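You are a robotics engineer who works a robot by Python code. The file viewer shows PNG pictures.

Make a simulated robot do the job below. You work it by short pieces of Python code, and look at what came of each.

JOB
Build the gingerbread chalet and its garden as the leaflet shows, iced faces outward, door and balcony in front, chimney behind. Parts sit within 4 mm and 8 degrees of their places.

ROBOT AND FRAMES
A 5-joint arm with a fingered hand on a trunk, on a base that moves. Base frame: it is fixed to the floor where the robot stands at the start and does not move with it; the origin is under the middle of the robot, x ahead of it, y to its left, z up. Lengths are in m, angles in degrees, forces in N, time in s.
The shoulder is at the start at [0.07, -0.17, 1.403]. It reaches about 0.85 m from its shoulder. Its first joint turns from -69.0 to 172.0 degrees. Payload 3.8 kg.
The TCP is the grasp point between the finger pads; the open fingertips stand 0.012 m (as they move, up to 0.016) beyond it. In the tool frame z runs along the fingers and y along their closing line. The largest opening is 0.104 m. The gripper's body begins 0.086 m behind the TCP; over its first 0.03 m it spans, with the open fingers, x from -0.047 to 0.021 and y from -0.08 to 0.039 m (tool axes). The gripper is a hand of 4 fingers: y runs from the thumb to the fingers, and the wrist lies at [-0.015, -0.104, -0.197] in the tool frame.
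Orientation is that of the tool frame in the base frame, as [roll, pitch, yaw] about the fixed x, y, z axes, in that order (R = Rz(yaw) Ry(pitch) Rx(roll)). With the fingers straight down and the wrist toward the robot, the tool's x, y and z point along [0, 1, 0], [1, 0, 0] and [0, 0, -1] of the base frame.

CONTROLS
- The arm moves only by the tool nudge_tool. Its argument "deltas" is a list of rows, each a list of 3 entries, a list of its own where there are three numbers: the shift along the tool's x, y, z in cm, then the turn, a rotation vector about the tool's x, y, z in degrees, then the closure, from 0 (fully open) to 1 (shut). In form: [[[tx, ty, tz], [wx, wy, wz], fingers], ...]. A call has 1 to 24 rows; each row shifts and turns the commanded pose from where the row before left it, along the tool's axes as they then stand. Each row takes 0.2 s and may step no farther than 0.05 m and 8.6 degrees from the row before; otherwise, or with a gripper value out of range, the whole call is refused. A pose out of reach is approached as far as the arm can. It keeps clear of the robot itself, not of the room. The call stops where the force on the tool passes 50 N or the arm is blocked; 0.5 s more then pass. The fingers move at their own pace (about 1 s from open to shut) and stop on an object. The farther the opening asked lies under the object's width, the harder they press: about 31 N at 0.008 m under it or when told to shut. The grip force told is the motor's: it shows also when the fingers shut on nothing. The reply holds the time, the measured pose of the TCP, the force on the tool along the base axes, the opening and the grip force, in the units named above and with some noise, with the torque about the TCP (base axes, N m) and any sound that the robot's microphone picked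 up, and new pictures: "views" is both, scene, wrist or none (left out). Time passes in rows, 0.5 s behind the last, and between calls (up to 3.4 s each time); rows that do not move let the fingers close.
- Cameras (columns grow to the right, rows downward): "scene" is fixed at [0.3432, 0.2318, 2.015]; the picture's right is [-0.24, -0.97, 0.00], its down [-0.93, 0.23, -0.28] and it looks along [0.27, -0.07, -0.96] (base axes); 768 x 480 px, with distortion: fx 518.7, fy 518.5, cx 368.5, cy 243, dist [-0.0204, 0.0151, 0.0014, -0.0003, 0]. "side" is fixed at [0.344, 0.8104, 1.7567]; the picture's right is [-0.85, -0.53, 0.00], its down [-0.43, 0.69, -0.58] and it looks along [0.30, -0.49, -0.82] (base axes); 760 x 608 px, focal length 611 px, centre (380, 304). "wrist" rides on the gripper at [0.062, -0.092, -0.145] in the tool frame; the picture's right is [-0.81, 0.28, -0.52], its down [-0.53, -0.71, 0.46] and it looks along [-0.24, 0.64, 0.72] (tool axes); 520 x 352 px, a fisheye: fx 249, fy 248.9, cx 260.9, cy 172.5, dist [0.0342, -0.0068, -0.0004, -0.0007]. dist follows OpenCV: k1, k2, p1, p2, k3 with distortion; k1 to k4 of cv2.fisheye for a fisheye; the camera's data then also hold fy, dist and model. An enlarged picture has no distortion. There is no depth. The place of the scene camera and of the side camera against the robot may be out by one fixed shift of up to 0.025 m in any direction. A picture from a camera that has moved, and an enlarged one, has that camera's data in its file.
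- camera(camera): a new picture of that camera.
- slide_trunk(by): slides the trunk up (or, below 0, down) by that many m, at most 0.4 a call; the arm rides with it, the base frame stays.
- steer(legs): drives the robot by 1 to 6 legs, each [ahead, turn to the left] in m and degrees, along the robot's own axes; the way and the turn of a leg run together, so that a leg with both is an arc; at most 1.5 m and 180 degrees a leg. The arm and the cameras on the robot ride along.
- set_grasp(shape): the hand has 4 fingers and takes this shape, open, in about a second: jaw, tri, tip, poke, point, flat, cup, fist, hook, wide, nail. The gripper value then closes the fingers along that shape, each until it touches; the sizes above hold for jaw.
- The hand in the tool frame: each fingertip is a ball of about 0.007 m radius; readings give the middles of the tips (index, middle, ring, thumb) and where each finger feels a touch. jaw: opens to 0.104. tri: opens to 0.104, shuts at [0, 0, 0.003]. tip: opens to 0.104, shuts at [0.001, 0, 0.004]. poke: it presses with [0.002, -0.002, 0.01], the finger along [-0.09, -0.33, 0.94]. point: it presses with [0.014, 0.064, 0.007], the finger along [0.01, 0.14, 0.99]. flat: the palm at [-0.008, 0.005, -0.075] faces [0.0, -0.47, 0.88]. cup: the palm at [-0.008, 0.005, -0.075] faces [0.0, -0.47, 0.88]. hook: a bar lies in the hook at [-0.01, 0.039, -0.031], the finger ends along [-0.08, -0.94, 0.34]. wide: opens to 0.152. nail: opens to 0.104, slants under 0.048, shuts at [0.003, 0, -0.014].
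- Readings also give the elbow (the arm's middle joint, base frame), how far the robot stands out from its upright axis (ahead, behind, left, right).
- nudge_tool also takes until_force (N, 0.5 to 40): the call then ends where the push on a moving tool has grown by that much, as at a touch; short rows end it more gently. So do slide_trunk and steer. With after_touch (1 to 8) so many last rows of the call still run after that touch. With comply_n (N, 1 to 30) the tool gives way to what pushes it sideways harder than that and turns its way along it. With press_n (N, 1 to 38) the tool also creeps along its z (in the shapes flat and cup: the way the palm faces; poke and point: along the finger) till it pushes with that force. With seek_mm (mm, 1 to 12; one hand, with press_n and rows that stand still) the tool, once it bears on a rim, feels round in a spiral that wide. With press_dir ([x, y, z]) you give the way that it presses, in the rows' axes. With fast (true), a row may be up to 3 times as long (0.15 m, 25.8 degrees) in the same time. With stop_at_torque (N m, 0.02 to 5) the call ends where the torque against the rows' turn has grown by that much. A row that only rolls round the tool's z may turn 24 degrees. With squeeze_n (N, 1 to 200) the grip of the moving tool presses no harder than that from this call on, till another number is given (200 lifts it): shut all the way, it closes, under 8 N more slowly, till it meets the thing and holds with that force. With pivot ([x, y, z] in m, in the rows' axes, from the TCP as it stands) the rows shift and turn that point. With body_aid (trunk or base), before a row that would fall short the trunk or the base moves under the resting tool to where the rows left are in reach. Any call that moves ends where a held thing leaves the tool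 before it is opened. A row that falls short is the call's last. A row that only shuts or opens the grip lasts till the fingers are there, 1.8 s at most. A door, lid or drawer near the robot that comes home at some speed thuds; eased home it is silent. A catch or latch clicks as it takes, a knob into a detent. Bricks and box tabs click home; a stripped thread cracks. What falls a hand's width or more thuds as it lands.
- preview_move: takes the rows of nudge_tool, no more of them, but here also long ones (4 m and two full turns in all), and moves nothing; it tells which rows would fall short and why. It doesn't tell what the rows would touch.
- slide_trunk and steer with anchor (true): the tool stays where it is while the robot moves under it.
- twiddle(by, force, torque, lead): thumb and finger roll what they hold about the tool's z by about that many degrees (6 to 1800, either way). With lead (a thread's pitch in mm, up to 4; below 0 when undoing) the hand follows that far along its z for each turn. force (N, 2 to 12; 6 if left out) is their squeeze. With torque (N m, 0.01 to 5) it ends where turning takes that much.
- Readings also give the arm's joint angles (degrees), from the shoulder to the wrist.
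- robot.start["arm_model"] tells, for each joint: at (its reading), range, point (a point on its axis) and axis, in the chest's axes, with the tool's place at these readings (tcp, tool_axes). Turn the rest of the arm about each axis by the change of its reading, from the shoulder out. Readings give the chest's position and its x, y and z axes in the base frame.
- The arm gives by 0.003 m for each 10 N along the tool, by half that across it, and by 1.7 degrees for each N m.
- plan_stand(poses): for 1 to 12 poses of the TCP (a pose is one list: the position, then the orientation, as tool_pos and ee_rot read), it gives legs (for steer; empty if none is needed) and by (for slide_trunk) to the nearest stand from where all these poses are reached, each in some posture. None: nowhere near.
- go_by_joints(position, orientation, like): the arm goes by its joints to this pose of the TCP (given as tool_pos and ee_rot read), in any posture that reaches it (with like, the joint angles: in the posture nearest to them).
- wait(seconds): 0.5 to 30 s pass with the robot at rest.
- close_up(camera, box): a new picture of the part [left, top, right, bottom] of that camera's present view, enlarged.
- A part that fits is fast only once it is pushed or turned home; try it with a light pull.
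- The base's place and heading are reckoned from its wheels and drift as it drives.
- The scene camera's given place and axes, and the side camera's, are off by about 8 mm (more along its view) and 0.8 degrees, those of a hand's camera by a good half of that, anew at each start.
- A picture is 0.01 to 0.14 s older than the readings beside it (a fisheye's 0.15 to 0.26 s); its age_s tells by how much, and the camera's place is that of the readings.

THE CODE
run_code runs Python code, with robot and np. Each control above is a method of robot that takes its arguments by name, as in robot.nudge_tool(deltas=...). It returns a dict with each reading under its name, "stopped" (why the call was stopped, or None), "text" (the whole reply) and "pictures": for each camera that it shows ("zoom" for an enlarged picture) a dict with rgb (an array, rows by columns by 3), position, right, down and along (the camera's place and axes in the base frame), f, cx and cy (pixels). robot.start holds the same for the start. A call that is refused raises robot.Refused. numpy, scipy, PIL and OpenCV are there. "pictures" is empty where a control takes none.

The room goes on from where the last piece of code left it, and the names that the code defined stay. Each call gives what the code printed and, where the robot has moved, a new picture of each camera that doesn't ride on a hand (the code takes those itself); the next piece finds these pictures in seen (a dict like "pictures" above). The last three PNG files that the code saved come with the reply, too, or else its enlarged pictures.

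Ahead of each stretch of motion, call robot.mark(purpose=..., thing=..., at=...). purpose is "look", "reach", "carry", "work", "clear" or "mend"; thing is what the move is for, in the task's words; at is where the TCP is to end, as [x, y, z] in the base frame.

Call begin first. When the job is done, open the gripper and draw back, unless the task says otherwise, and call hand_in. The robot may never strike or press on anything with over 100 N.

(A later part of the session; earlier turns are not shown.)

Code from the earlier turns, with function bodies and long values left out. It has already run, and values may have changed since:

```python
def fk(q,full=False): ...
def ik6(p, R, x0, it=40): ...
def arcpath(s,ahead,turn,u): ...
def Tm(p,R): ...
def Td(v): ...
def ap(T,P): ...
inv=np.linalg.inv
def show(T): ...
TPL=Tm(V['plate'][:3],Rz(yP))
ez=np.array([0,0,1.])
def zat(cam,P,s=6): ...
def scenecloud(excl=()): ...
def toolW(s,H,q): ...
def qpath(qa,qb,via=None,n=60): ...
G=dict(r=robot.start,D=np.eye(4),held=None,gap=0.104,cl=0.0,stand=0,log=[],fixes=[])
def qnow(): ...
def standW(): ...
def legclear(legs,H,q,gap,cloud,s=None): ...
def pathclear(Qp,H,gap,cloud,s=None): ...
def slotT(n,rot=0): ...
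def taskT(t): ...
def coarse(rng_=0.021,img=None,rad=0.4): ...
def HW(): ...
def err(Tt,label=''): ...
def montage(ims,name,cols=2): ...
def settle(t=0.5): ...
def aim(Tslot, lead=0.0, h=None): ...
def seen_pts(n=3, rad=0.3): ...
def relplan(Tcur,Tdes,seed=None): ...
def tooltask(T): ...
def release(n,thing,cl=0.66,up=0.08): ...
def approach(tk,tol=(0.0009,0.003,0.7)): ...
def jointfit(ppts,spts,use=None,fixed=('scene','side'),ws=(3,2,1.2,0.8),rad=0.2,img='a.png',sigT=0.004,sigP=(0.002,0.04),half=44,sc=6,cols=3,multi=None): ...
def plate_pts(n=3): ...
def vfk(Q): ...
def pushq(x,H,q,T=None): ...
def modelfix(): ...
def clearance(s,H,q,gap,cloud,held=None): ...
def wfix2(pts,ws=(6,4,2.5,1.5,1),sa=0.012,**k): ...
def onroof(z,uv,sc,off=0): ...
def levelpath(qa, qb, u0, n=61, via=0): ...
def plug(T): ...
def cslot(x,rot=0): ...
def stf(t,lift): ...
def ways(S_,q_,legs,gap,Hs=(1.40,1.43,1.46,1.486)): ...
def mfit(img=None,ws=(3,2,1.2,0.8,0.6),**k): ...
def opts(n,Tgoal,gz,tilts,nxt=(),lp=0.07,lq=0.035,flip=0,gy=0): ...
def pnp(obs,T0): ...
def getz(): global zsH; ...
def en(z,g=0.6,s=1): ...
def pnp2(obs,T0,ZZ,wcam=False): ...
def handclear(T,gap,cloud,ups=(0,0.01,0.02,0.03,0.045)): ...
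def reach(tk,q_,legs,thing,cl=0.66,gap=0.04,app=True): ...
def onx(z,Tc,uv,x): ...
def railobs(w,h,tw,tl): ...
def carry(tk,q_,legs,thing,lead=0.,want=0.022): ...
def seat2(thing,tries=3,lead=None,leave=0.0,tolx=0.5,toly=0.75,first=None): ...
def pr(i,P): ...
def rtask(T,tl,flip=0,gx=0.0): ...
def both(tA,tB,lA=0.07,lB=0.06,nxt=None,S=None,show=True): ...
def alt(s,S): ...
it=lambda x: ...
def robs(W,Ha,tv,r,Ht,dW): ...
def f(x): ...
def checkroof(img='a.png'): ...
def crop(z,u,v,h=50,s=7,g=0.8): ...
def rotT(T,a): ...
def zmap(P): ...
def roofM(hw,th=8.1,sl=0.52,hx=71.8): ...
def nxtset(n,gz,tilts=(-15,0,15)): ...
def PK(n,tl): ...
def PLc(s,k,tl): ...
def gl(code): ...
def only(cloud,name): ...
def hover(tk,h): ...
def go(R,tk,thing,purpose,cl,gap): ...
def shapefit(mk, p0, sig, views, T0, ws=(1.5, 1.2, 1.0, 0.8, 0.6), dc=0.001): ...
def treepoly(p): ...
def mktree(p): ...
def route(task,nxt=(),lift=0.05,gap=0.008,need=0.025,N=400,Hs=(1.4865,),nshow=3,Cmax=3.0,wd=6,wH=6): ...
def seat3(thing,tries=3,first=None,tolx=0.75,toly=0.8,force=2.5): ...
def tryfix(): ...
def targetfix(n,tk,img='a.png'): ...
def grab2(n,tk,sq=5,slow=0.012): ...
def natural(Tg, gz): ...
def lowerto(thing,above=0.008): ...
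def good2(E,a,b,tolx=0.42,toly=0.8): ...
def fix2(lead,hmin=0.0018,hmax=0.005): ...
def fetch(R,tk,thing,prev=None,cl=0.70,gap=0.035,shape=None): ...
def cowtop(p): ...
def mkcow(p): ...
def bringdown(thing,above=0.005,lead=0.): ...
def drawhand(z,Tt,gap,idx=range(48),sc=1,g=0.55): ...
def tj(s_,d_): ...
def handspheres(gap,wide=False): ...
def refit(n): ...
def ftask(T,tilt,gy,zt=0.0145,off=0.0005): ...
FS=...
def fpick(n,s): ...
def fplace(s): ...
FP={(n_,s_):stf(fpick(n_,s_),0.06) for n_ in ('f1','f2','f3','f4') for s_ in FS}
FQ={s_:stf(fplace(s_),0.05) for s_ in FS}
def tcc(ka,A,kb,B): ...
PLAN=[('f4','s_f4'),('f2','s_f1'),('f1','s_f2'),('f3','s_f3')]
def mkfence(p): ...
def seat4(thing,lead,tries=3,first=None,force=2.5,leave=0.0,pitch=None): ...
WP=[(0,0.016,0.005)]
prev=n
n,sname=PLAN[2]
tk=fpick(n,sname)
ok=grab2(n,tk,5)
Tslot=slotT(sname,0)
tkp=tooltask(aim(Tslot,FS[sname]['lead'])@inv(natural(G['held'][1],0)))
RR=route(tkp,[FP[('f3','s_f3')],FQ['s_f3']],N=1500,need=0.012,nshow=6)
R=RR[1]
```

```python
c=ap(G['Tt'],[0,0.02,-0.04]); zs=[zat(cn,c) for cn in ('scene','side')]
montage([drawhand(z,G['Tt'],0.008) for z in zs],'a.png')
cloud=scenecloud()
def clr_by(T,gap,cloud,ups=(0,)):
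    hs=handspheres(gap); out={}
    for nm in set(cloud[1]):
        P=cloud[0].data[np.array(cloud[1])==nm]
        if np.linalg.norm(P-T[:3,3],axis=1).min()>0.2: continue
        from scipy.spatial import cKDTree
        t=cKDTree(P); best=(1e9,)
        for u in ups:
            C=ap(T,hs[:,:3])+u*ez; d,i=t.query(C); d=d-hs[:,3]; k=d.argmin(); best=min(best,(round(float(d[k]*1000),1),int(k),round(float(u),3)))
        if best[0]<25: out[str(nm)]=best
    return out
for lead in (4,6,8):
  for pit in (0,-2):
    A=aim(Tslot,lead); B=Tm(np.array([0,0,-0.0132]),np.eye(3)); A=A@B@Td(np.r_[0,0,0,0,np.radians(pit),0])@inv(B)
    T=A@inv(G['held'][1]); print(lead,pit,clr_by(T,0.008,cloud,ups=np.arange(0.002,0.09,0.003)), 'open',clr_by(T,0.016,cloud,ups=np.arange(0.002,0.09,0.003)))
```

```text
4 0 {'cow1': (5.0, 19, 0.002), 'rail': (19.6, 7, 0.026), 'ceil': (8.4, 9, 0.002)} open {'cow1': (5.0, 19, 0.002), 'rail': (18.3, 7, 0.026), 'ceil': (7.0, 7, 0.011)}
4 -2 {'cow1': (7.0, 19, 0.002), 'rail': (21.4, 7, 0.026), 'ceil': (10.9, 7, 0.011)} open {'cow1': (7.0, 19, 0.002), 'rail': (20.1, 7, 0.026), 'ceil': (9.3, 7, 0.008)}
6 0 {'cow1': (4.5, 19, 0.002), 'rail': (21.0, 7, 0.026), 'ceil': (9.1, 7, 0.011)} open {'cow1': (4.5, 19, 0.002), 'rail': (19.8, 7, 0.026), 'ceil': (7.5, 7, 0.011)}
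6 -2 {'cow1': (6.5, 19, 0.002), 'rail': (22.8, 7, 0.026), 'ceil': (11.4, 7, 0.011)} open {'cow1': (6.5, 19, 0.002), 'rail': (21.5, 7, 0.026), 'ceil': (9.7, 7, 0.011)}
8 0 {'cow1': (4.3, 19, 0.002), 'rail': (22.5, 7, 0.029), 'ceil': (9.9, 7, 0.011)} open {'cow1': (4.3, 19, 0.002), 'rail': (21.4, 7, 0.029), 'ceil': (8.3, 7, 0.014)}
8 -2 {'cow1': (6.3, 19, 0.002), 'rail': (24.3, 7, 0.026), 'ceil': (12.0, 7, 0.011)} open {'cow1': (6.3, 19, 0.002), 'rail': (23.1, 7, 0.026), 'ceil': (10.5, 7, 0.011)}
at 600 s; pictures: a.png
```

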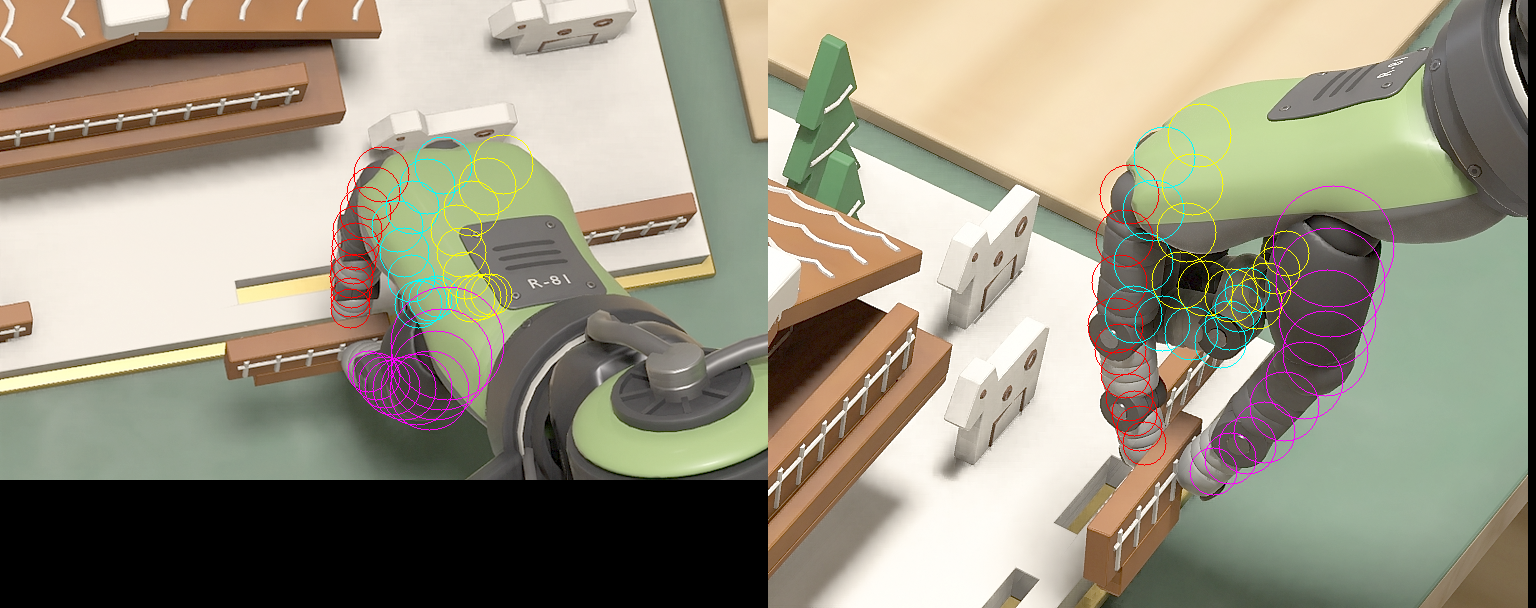

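```python
lead=6.
Td_=aim(Tslot,lead)@inv(G['held'][1]); q1,dz=relplan(G['Tt'],Td_); print(q1,dz)
pc=pathclear(qpath(qnow(),q1),HW(),0.008,scenecloud()); print(pc); assert pc[0]>0.015
E,a,b=bringdown('fence',0.007,lead)
print(clr_by(G['Tt'],0.008,cloud))
c=ap(G['Tt'],[0,0.02,-0.04]); zs=[zat(cn,c) for cn in ('scene','side')]
montage([drawhand(z,G['Tt'],0.008,idx=[]) for z in zs],'b.png')
```

```text
[-37.9528  60.1956 109.1146 -63.8917 128.7368] -0.13010231005266226
(np.float64(0.046), 'part-rail')
  q1 [-38.   60.2 109.1 -63.9 128.7] dz -0.1301 (np.float64(4.4), np.int64(19), np.str_('cow1'))
 t 601.2  F [0.1, 0.4, 0.1] gap 0.0046 grip 4.8 q [-38.   60.1 109.3 -64.3 128.9] H 1.486 [3.9, None, None, -4.1] 
 t 603.0  F [0.0, 0.4, -0.5] gap 0.0046 grip 5.2 q [-37.8  59.9 109.2 -64.3 128.6] H 1.376 [3.8, None, None, -3.6] 
 t 603.5  F [-0.38, -0.03, -0.36] gap 0.0046 grip 5.0 q [-37.7  59.9 109.1 -64.3 128.5] H 1.376 [4.2, None, None, -4.6] 
  edges wrH:93 0.05 scH:86 0.10 siH:124 0.11 wr:330 0.08
  inl 0.72 dtool [-1.1 -0.1 -1.2] dgrip [-0.4 -0.3 -0.4] [-0.1 -1.9  1.9] sd [0.08 0.15 0.2 ] [0.35 0.17 0.17]
  in tool p [14.7 -2.1 20.6] mm rpy [168.21  -2.8   88.47]
  ERR  p [-0.6 -1.8 19.8] mm rpy [ 5.87 -1.98  1.51] | tab ends [-0.68 17.41  8.58] [  0.39 -18.38   4.9 ]
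{'cow1': (13.8, 19, 0.0), 'rail': (22.2, 7, 0.0), 'ceil': (9.4, 7, 0.0)}
at 604 s; pictures: scene, side, a.png, b.png
```

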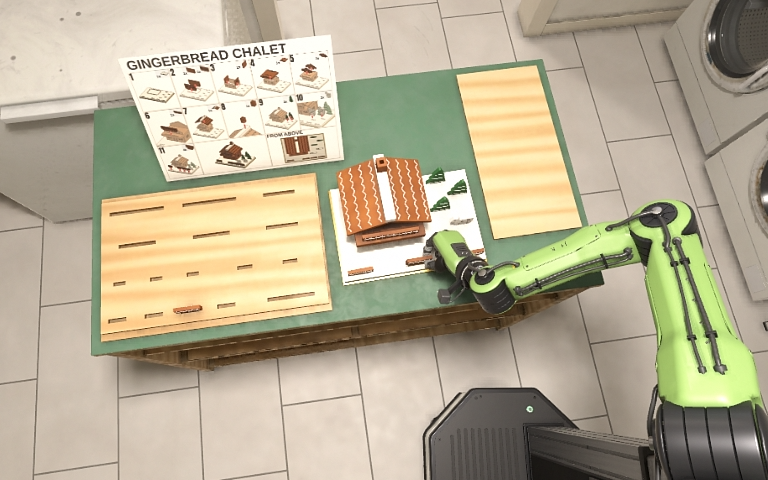

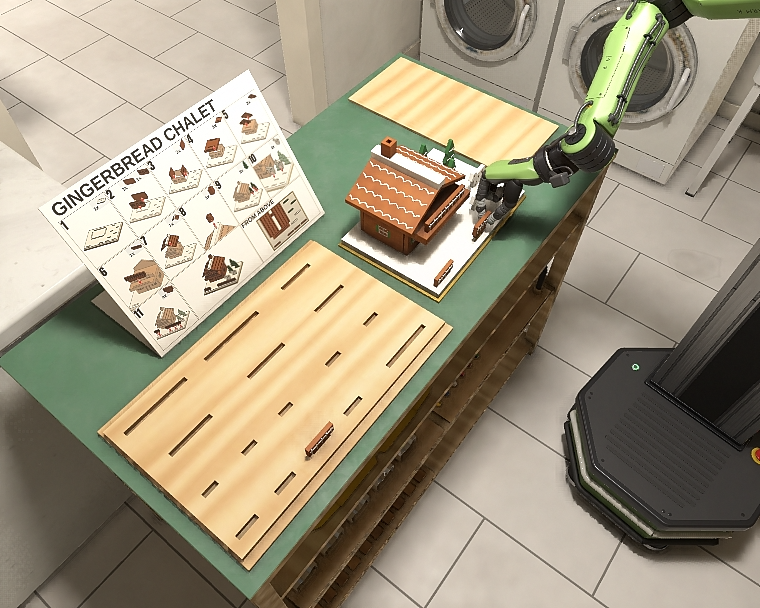

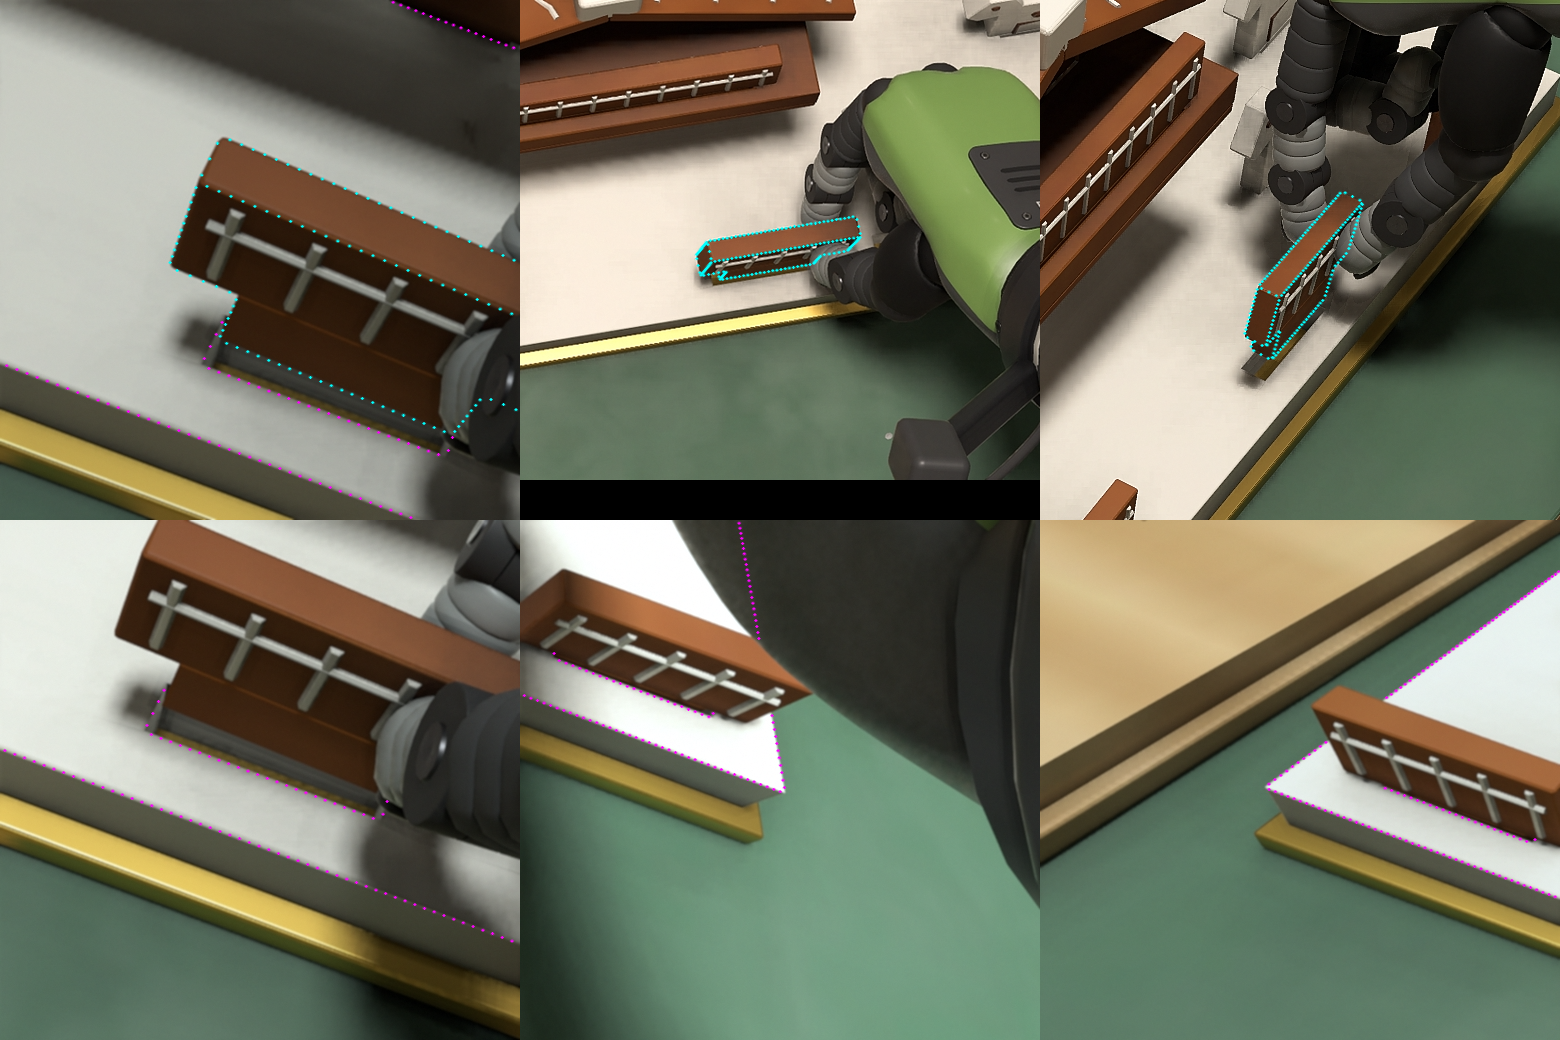

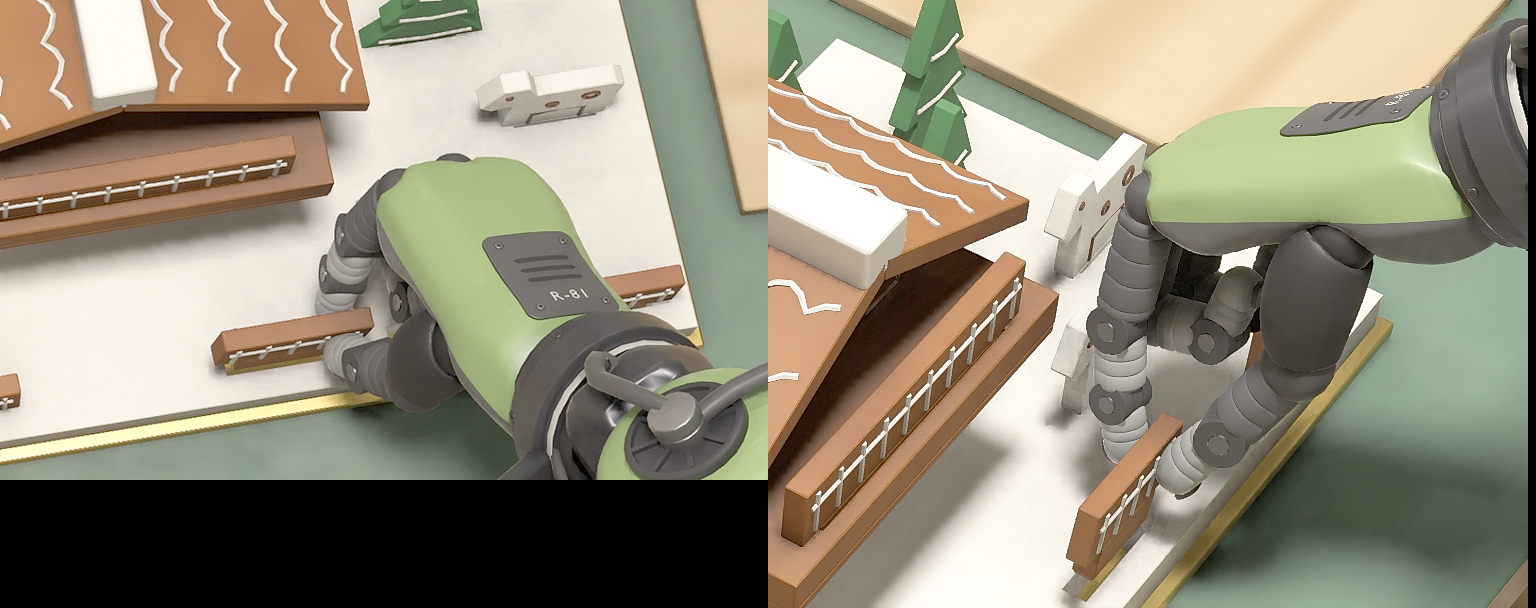

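```python
USE=('plate',); SP=[]
ok=seat4('fence',lead,2,None,leave=0.002); print(ok)
print(clr_by(G['Tt'],0.008,cloud))
c=ap(G['Tt'],[0,0.02,-0.02]); zs=[zat(cn,c) for cn in ('scene','side')]
montage([drawhand(z,G['Tt'],0.008,idx=[]) for z in zs],'b.png')
```

```text
edges wrH:93 0.05 scH:86 0.12 siH:120 0.11 wr:271 0.07
  inl 0.79 dtool [-0.  0.  0.] dgrip [ 0.   0.  -0.1] [-0.  0. -0.] sd [0.08 0.16 0.2 ] [0.34 0.17 0.18]
  in tool p [14.7 -2.  20.7] mm rpy [168.19  -2.81  88.5 ]
  ERR  p [-0.6 -1.8 19.8] mm rpy [ 5.84 -2.01  1.47] | tab ends [-0.66 17.41  8.53] [  0.39 -18.38   4.87]
 t 605.5 STOP the force on the tool changed by as much as was asked; the commanded pose is now the measured one F [0.8, 1.4, 2.0] gap 0.0046 grip 4.9 q [-37.9  60.2 109.4 -64.4 128.9] H 1.358 [4.1, None, None, -4.3] 
  sank 18.0 of 19.8
  edges wrH:72 0.04 scH:60 0.13 siH:93 0.10 wr:254 0.05
  inl 0.78 dtool [ 1.6 -1.2 -1.2] dgrip [0.6 0.4 0.1] [ 0.2 -0.1 -0.5] sd [0.17 0.19 0.21] [0.41 0.45 0.22]
  in tool p [15.1 -1.4 20.7] mm rpy [168.41  -2.62  88.93]
  ERR  p [-0.1 -1.4  3. ] mm rpy [ 6.24 -2.02  1.06] | tab ends [-0.1  17.98 -8.09] [  0.7  -17.8  -12.01]
True
{'cow1': (4.9, 19, 0.0), 'rail': (24.6, 9, 0.0), 'ceil': (10.0, 9, 0.0)}
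at 606 s; pictures: scene, side, z.png, b.png
```

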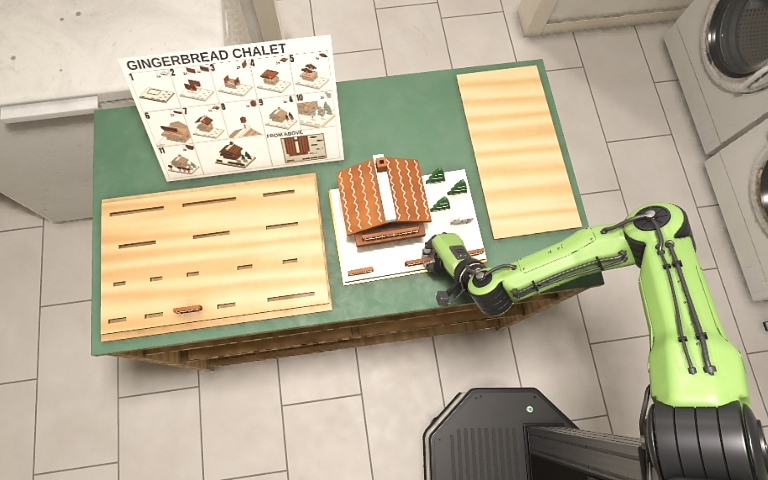

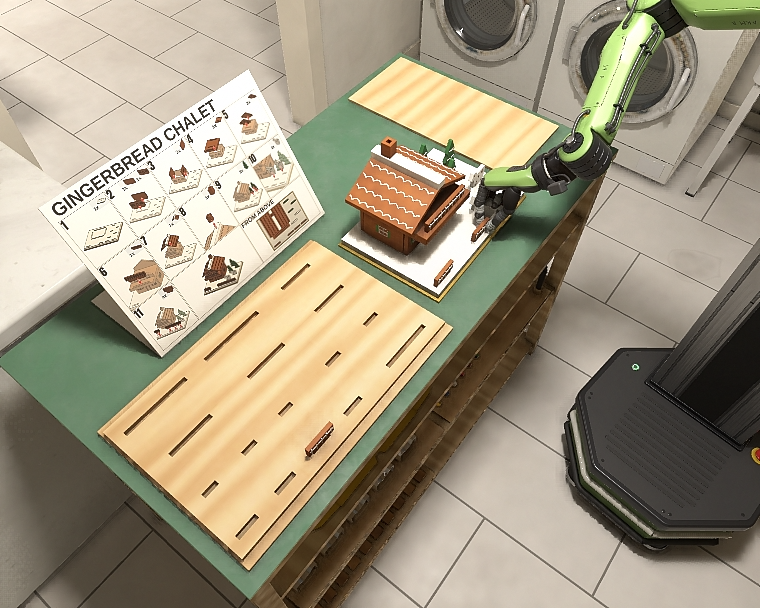

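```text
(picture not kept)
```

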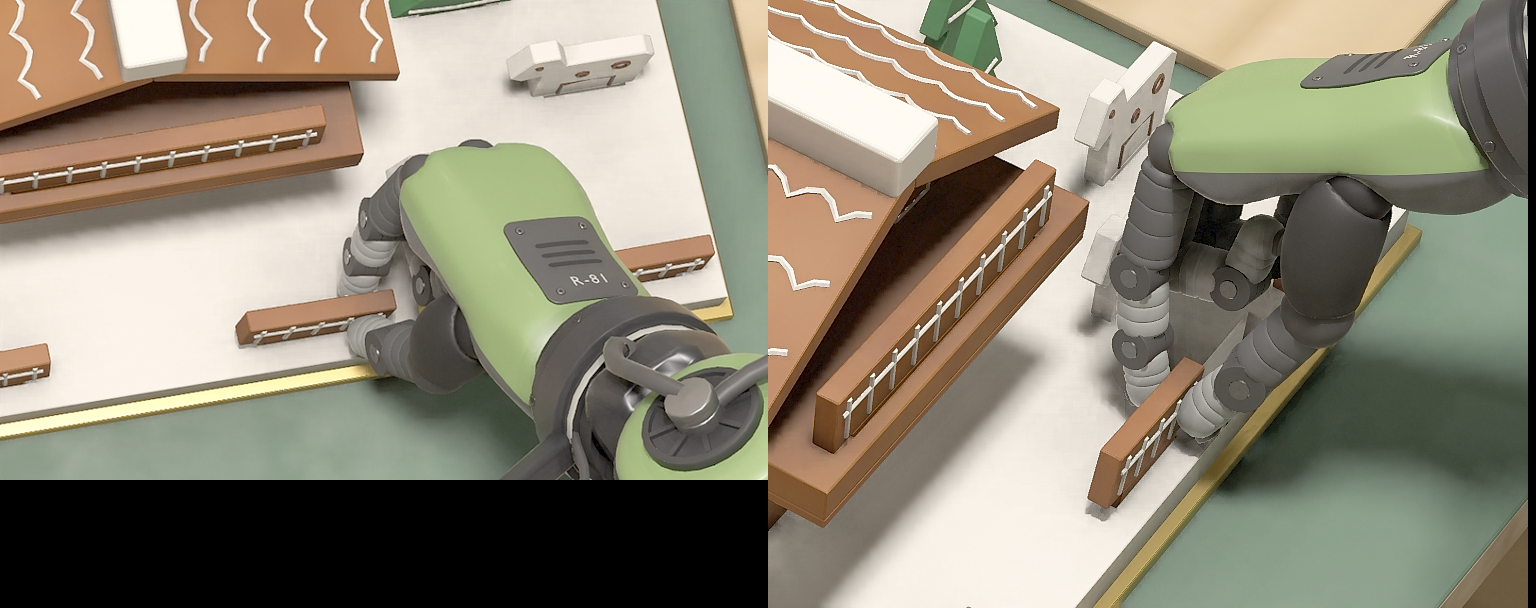

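```python
release(n,'fence',0.85)
prev=n; n,sname=PLAN[3]; refit(n); tk=fpick(n,sname)
print(clr_by(G['Tt'],0.016,cloud,ups=np.arange(0,0.13,0.003)))
RR=route(tk,[FQ[sname]],gap=0.02,N=1200,need=0.025,nshow=5)
c=ap(G['Tt'],[0,0.02,-0.02]); zs=[zat(cn,c) for cn in ('scene','side')]
montage([drawhand(z,G['Tt'],0.008,idx=[]) for z in zs],'b.png')
```

```text
t 607.0  F [0.43, 0.1, 0.3] gap 0.014 grip 0.0 q [-37.9  60.1 109.4 -64.4 128.8] H 1.358  
  edges sc:79 0.05 si:110 0.05
f3 p [-0.   0.1 -0.1] mm rpy [0.25 0.24 0.01]
{'cow1': (4.9, 19, 0.0), 'rail': (20.3, 7, 0.024), 'ceil': (8.0, 7, 0.009)}
  11.9 (best 11.9) drive first H 1.4865 [ 0.073  0.216 86.367] [-16.  40.  91. -70. 110.] Hp 1.434 C 1.6 det 0.05 [[0.39, 10.0]] 0.033 hand-roof 0.042 hand-f3
  12.1 (best 11.9) drive first H 1.4865 [ 0.071  0.201 86.367] [-13.  40.  89. -71. 108.] Hp 1.430 C 1.8 det 0.04 [[0.375, 10.0]] 0.033 hand-roof 0.046 hand-f3
  12.1 (best 11.9) drive first H 1.4865 [ 0.055  0.143 88.867] [ -3.  38.  78. -69. 103.] Hp 1.433 C 2.1 det 0.03 [[0.315, 12.5]] 0.037 hand-roof 0.043 hand-f3
  12.2 (best 11.9) arm first H 1.4865 [ 0.088  0.256 84.   ] [-23.  42. 100. -73. 113.] Hp 1.417 C 1.6 det 0.05 [[0.4322, 7.62]] 0.032 hand-rail 0.034 hand-rail
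  12.2 (best 11.9) drive first H 1.4865 [ 0.088  0.256 84.   ] [-23.  42. 100. -73. 113.] Hp 1.417 C 1.6 det 0.05 [[0.4322, 7.62]] 0.031 hand-roof 0.058 hand-f3
at 607 s; pictures: scene, side, b.png
```

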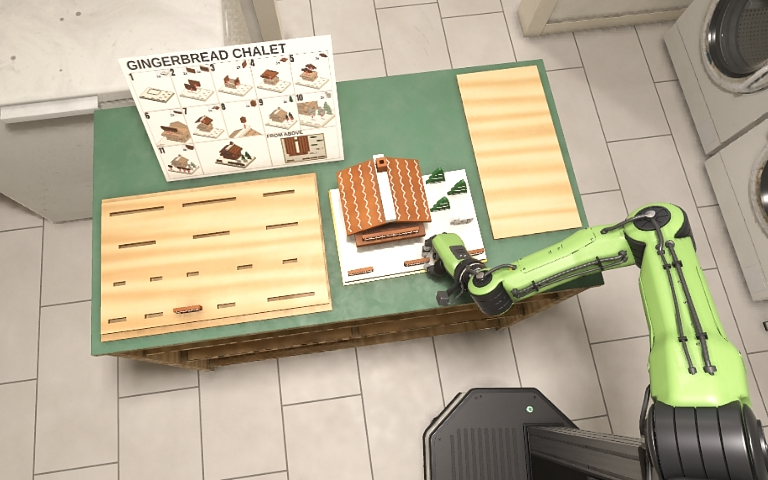

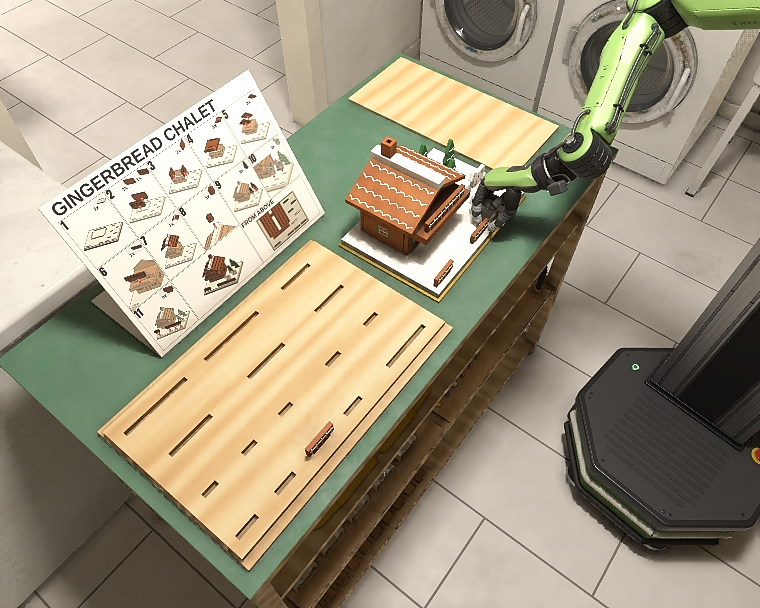

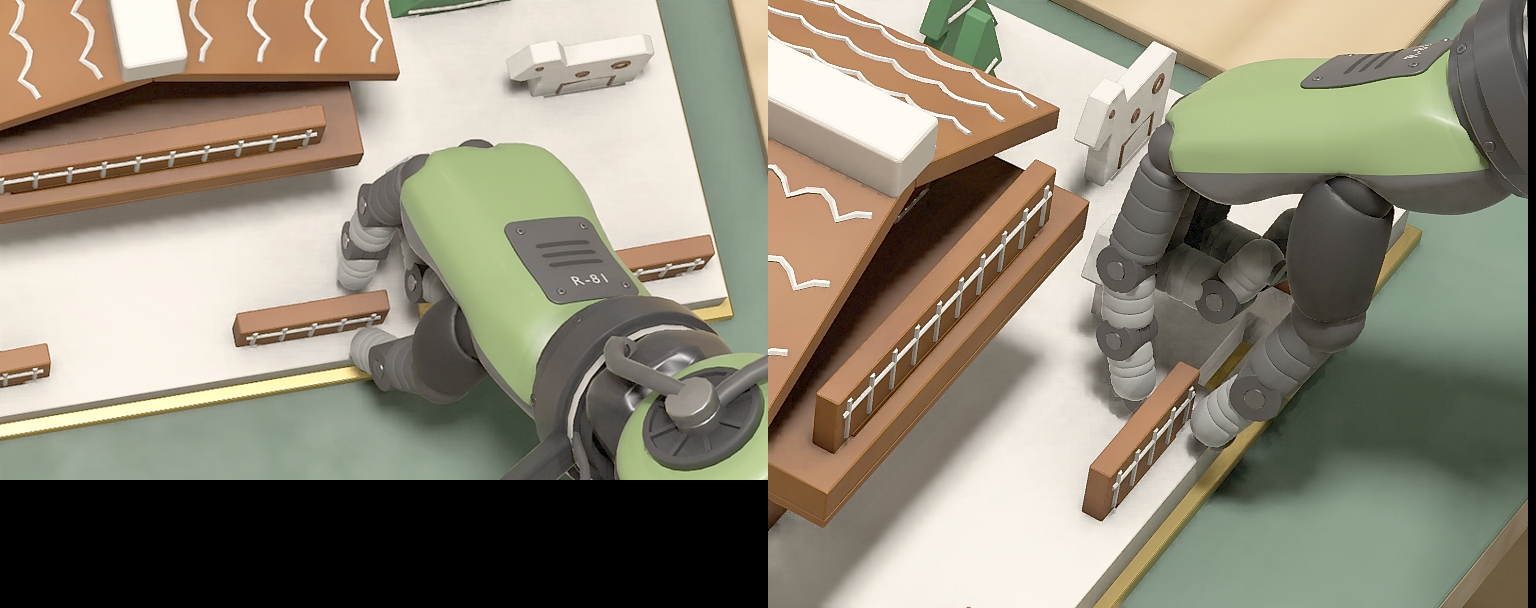

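```python
montage([drawhand(z,G['Tt'],0.014,idx=range(12)) for z in zs],'b.png')
print(G['r']['fingertips'])
hs=handspheres(0.014); print((ap(inv(TPL)@G['Tt'],hs[:12,:3])*1000).round(1), hs[:12,3]*1000)
```

```text
[[0.0011, 0.0153, 0.0039], [-0.0084, -0.0049, -0.049], [-0.0252, -0.0079, -0.0572], [-0.0001, -0.0153, 0.0029]]
[[-82.8 -22.1  15.5]
 [-80.9 -23.   20.3]
 [-78.9 -23.8  25.1]
 [-76.9 -24.6  29.9]
 [-76.9 -24.6  29.9]
 [-74.7 -26.1  37.7]
 [-72.4 -27.5  45.5]
 [-70.2 -28.9  53.3]
 [-70.2 -28.9  53.3]
 [-69.9 -32.2  67.8]
 [-69.6 -35.5  82.4]
 [-69.3 -38.8  97. ]] [7.     7.1667 7.3333 7.5    7.5    7.8333 8.1667 8.5    8.5    8.6667 8.8333 9.    ]
at 607 s; pictures: b.png
```

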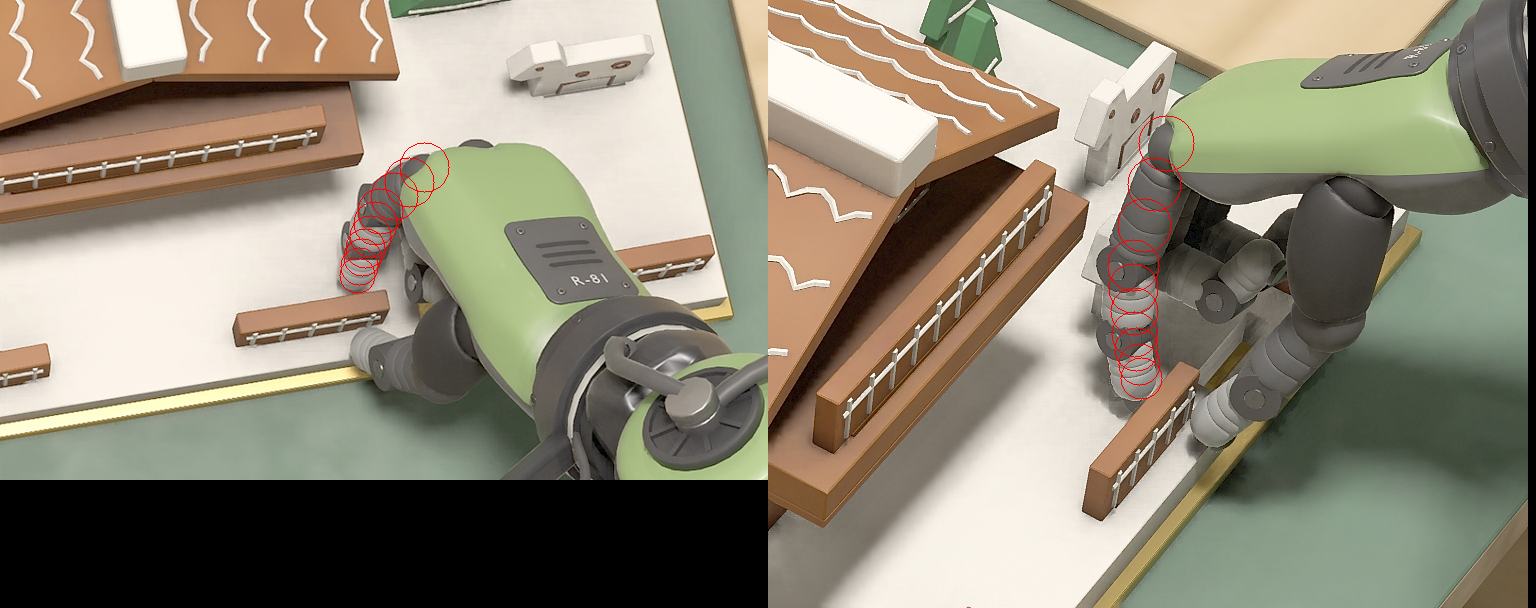

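```python
R=dict(RR[0]); assert R['mode']=='drive'
fetch(R,tk,'fence',prev,cl=0.72)
E=targetfix(n,tk)
```

```text
t 608.8  F [-0.4, 0.4, 0.2] gap 0.014 grip 0.0 q [-37.6  59.7 109.  -64.1 128.3] H 1.486  
  edges sc:83 0.10 si:96 0.04
  PLACED f1 p [-0.  -0.9 -0.2] mm rpy [ 0.32 -0.05  0.05] sd [0.2  0.23 0.41] [0.6  0.48 0.21]
 t 611.4  F [-0.2, 0.1, -0.5] gap 0.014 grip 0.1 q [-37.8  59.9 109.2 -64.3 128.6] H 1.487  
 stand [ 0.0712  0.2084 86.5224]
  coarse 3.0 4.6 0.6 score 19.6 next 18.1 n 76
  wfix n 66 med 0.09 x [ 0.   2.1 -0.3] [ 0.03  0.02 -0.32] sd [0.9  0.61 1.82]
  path via [0. 0. 0. 0. 0. 0. 0. 0. 0. 0.] pen 0.000 (np.float64(0.042), 'hand-f3')
 t 612.6  F [1.1, -0.3, -0.7] gap 0.0264 grip 0.0 q [-16.4  40.6  90.6 -69.9 110.3] H 1.487  
 t 613.1  F [0.33, -0.07, -0.17] gap 0.0264 grip 0.1 q [-16.4  40.6  90.7 -69.9 110.4] H 1.487  
  coarse -1.7 -3.7 -0.9 score 16.1 next 14.0 n 20
  wfix n 40 med 0.07 x [0.4 1.4 0.1] [0.   0.02 0.04] sd [0.91 0.21 1.78]
  wfix n 42 med 0.07 x [-0.1 -0.   0.1] [0.   0.02 0.03] sd [0.9  0.21 1.78]
  off [-0.4 -0.6 51.1]
at 613 s; pictures: scene, side, b.png, a.png
```

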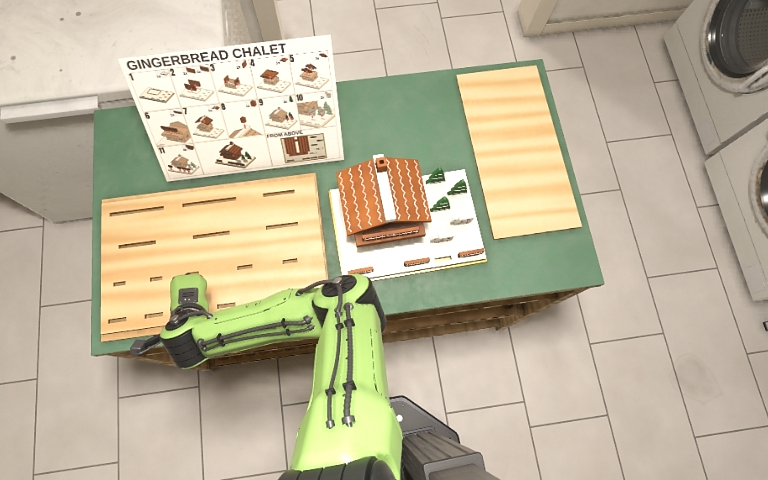

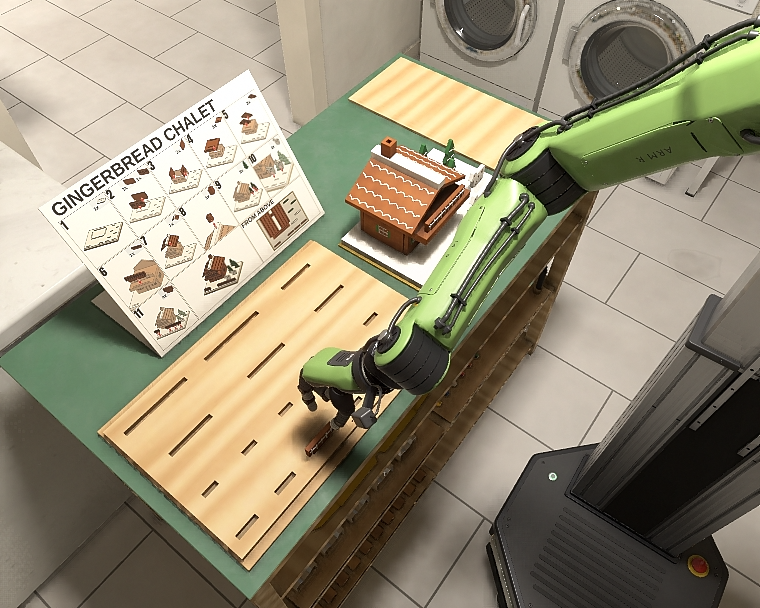

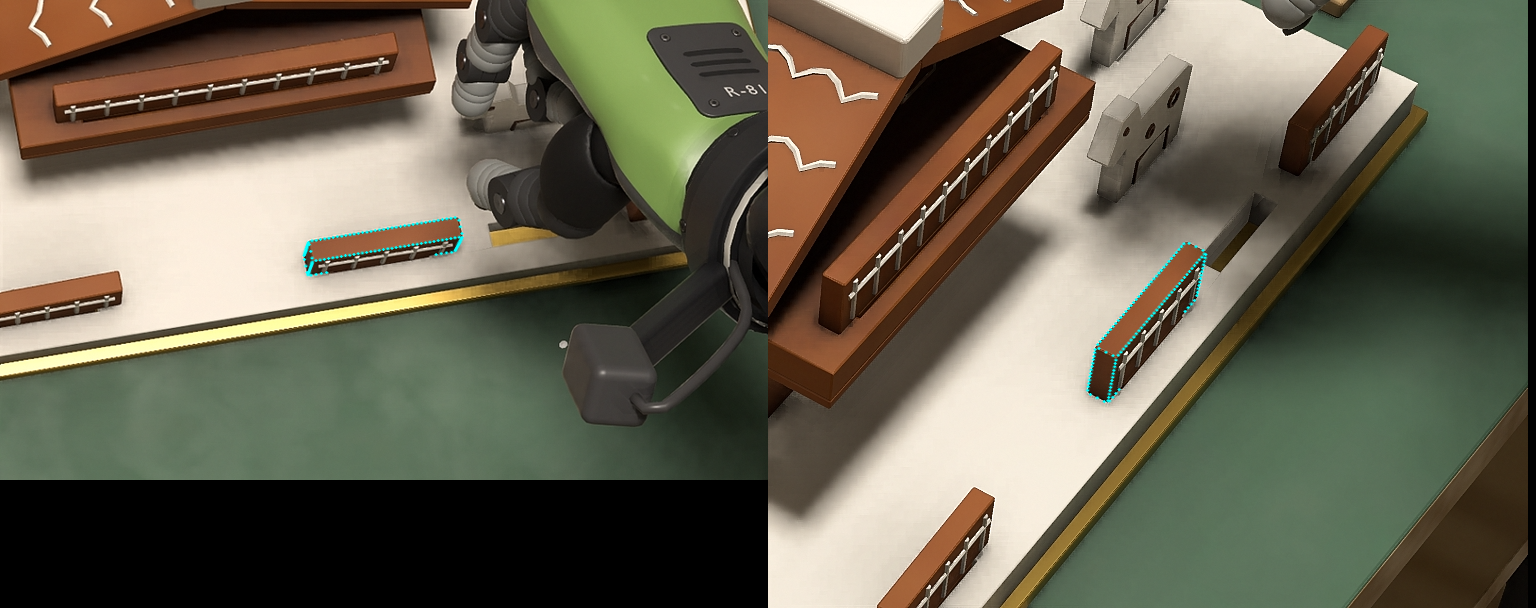

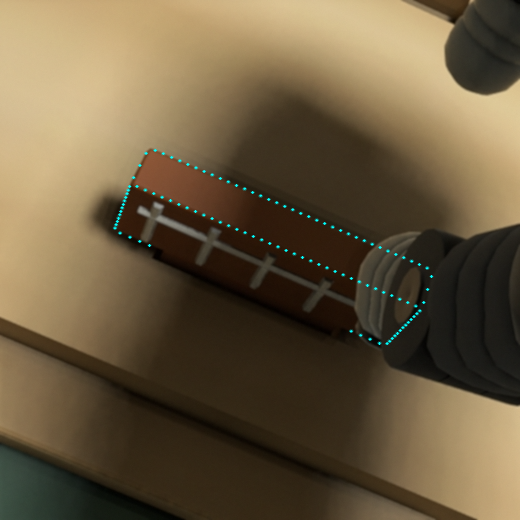

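```python
approach(tk)
ok=grab2(n,tk,5); print(ok)
Tslot=slotT(sname,0)
tkp=tooltask(aim(Tslot,FS[sname]['lead'])@inv(natural(G['held'][1],0)))
print(tkp['p'],tkp['a'])
cloud=scenecloud()
print(clr_by(taskT(tkp),0.01,cloud,ups=np.arange(0,0.1,0.005)))
RR=route(tkp,[],N=1500,need=0.02,nshow=8)
```

```text
off across -0.4 along -0.6 up 51.1 mm, turn 0.71
 t 613.7  F [-0.1, -0.4, 0.1] gap 0.0264 grip 0.1 q [-16.5  40.6  90.4 -69.3 110. ] H 1.487  
 t 614.9  F [-0.5, -0.5, 0.3] gap 0.0264 grip 0.1 q [-16.4  40.6  90.4 -69.3 109.9] H 1.437  
 t 616.2  F [0.18, -0.14, 0.03] gap 0.005 grip 5.1 q [-16.4  40.5  90.3 -69.3 109.9] H 1.437 [0.9, None, None, -7.4] 
  tips [[0.0012, 0.0056, 0.0038], [-0.0088, -0.0026, -0.049], [-0.0247, -0.0071, -0.0583], [-0.0004, -0.0124, 0.0028]]
True
[ 0.5849 -0.0378  0.8872] -9.125756057379336
{'cow1': (9.3, 6, 0.0), 'f4': (9.6, 0, 0.0)}
  5.6 (best 5.5) arm first H 1.4865 [ 0.016 -0.257 80.992] [-32.  51. 101. -65. 125.] Hp 1.399 C 1.0 det 0.01 [[-0.48, -5.0]] 0.023 hand-roof 0.038 part-table
  5.6 (best 5.5) arm first H 1.4865 [ 0.007 -0.24  78.492] [-31.  51. 100. -64. 123.] Hp 1.398 C 1.0 det 0.02 [[-0.465, -7.5]] 0.021 hand-roof 0.038 part-table
  5.6 (best 5.5) arm first H 1.4865 [ 0.014 -0.272 80.992] [-28.  49.  99. -66. 122.] Hp 1.400 C 1.0 det 0.02 [[-0.495, -5.0]] 0.023 hand-roof 0.038 part-table
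  5.6 (best 5.5) arm first H 1.4865 [ 0.025 -0.273 83.492] [-32.  51. 101. -67. 128.] Hp 1.401 C 1.0 det 0.01 [[-0.495, 0.0]] 0.027 hand-rail 0.038 part-table
  5.6 (best 5.5) arm first H 1.4865 [ 0.005 -0.255 78.492] [-27.  49.  99. -64. 120.] Hp 1.400 C 1.1 det 0.02 [[-0.48, -7.5]] 0.021 hand-roof 0.038 part-table
  5.6 (best 5.5) arm first H 1.4865 [ 0.023 -0.288 83.492] [-29.  49.  99. -67. 124.] Hp 1.401 C 1.0 det 0.01 [[-0.51, 0.0]] 0.027 hand-rail 0.038 part-table
  5.7 (best 5.5) arm first H 1.4865 [ 0.031 -0.281 84.   ] [-32.  51. 102. -68. 127.] Hp 1.398 C 1.0 det 0.01 [[-0.5023, 0.0]] 0.032 hand-rail 0.038 part-table
  5.7 (best 5.5) arm first H 1.4865 [ 0.008 -0.218 76.   ] [-33.  53. 103. -63. 123.] Hp 1.391 C 1.1 det 0.02 [[-0.4427, -8.26]] 0.028 hand-roof 0.038 part-table
at 616 s; pictures: scene, side
```

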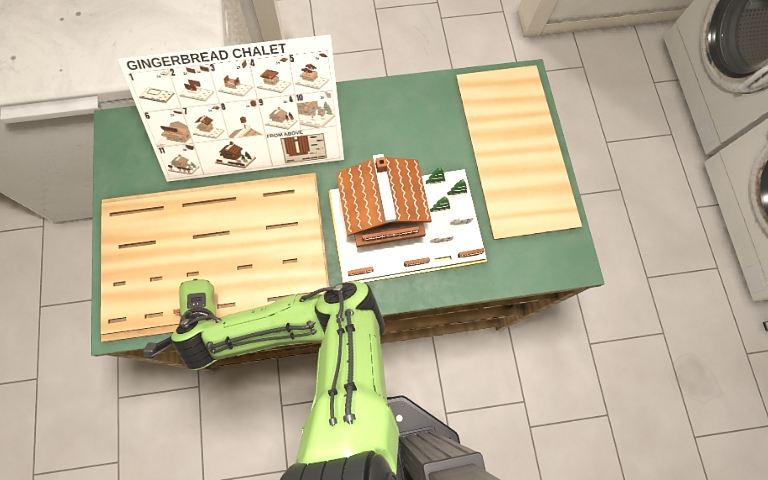

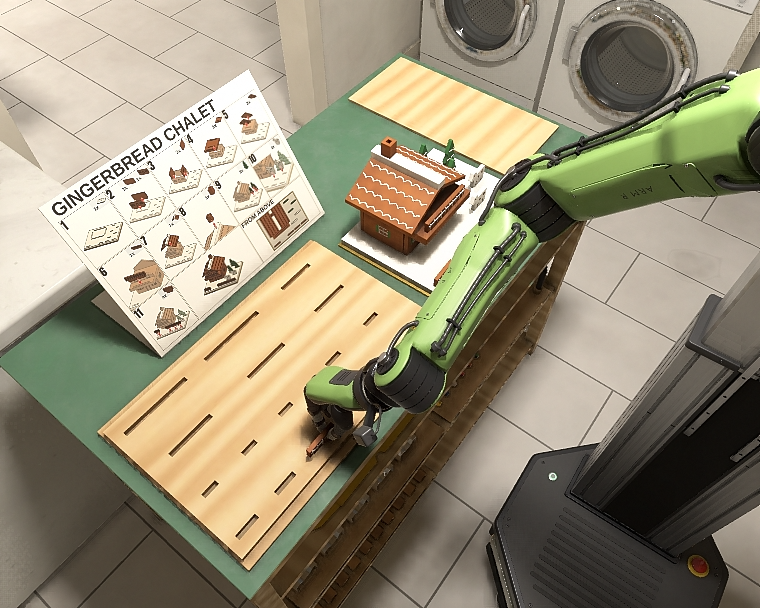

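```python
RR=route(tkp,[],N=2500,need=0.036,nshow=8)
```

```text
6.9 (best 5.5) arm first H 1.4865 [ 0.034 -0.251 80.   ] [-34.  53. 107. -70. 127.] Hp 1.381 C 1.0 det 0.03 [[-0.4723, -0.72], [0.0, -5.27]] 0.045 part-ceil 0.038 part-table
  7.0 (best 5.5) arm first H 1.4865 [ 0.011 -0.188 72.   ] [-34.  54. 107. -64. 122.] Hp 1.379 C 1.3 det 0.04 [[-0.4128, -8.56], [0.0, -5.44]] 0.043 hand-roof 0.038 part-table
  7.2 (best 5.5) arm first H 1.4865 [ 0.031 -0.281 80.   ] [-26.  49. 105. -71. 120.] Hp 1.381 C 1.2 det 0.04 [[-0.5023, -0.93], [0.0, -5.06]] 0.045 part-ceil 0.038 part-table
  7.2 (best 5.5) arm first H 1.4865 [ 0.058 -0.314 88.   ] [-31.  50. 104. -74. 130.] Hp 1.392 C 1.2 det 0.01 [[0.0, 2.66], [-0.5339, 0.0]] 0.036 hand-rail 0.038 part-table
  7.2 (best 5.5) arm first H 1.4865 [ 0.037 -0.221 80.   ] [-42.  59. 111. -68. 136.] Hp 1.374 C 1.3 det 0.02 [[-0.4423, -0.49], [0.0, -5.51]] 0.048 part-ceil 0.038 part-table
  7.3 (best 5.5) arm first H 1.4865 [ 0.008 -0.218 72.   ] [-27.  49. 104. -66. 114.] Hp 1.381 C 1.3 det 0.06 [[-0.4427, -8.26], [0.0, -5.73]] 0.045 part-ceil 0.038 part-table
  7.3 (best 5.5) arm first H 1.4865 [ 0.037 -0.221 76.   ] [-36.  55. 112. -71. 126.] Hp 1.366 C 1.1 det 0.04 [[-0.4423, -0.49], [0.0, -9.51]] 0.053 part-ceil 0.038 part-table
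  7.3 (best 5.5) arm first H 1.4865 [ 0.061 -0.284 88.   ] [-39.  54. 108. -73. 137.] Hp 1.389 C 1.3 det 0.01 [[0.0, 2.95], [-0.504, 0.0]] 0.039 hand-rail 0.038 part-table
at 616 s; pictures: none, as the robot has not moved
```

```python
R=dict(RR[0]); R['legs']=[[-0.49,-1.5]]
lc=legclear(R['legs'],1.4865,R['q'],0.008,cloud); print(lc)
S1=arcpath(standW()[None],np.array([-0.49]),np.array([-1.5]),1.)[0]; print(S1)
Tc=toolW(S1,1.4865,R['q']); Tdes=taskT(tkp); L=Tm(*fk(R['q']))@inv(Tc)@Tdes; x,e=ik6(L[:3,3]+[0,0,1.1],L[:3,:3],np.r_[R['q'],1.1]); print(x.round(3),e, (ap(inv(TPL),Tc[:3,3])*1000).round(0))
assert lc[0]>0.036 and e<1e-4 and x[0]>-55
go(R,tkp,'fence','carry',1.0,0.008); settle(); coarse()
jointfit(WP,plate_pts(2)+seen_pts(2),ws=(4,3,2,1.2,0.8),img='a.png',rad=0.35,sigP=(0.003,0.06)); err(Tslot)
print(show(G['held'][1]),show(G['Tg0']))
```

```text
(np.float64(0.05), 'hand-roof', 0.423)
[ 0.0295 -0.2682 84.4925]
[-35.21   52.712 102.33  -66.687 131.052   1.013] 2.4100759852780854e-08 [-119.  -61.  123.]
 t 617.4  F [-0.2, 0.4, 0.0] gap 0.003 grip 4.9 q [-16.3  40.6  90.3 -69.3 109.9] H 1.487 [0.6, None, None, -7.1] 
(np.float64(0.039), 'part-table')
 t 618.8  F [-0.5, -0.7, 0.8] gap 0.003 grip 5.2 q [-33.9  52.9 107.3 -69.5 126.8] H 1.487 [1.5, None, None, -7.1] 
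(np.float64(0.049), 'hand-roof', 0.423)
 t 621.9  F [1.1, -0.6, -0.4] gap 0.0044 grip 4.4 q [-34.   53.  107.4 -69.5 127. ] H 1.486 [1.6, None, None, -5.5] 
 stand [ 0.0301 -0.2615 84.3941]
 t 622.4  F [-0.26, -0.03, -0.09] gap 0.0044 grip 5.6 q [-34.   53.  107.4 -69.5 127. ] H 1.486 [2.7, None, None, -6.5] 
  coarse 6.0 -0.7 0.3 score 20.2 next 17.6 n 876
  edges wrH:96 0.04 scH:77 0.21 siH:56 0.12 wr:1212 0.12
  inl 0.59 dtool [-1.5 -1.   3.3] dgrip [-2.5 -0.4  0. ] [-2.4 -0.1  4. ] sd [0.1  0.14 0.29] [0.4  0.19 0.2 ]
  in tool p [12.1 -4.  21.8] mm rpy [165.93  -1.02  86.09]
  ERR  p [-20.4  23.6 106.6] mm rpy [ 2.5  -2.52  4.5 ] | tab ends [-21.33  42.14  94.22] [-18.44   6.29  92.65]
p [12.1 -4.  21.8] mm rpy [165.93  -1.02  86.09] p [12.5 -1.6 21.9] mm rpy [168.25  -0.24  90.05]
at 622 s; pictures: scene, side, a.png
```

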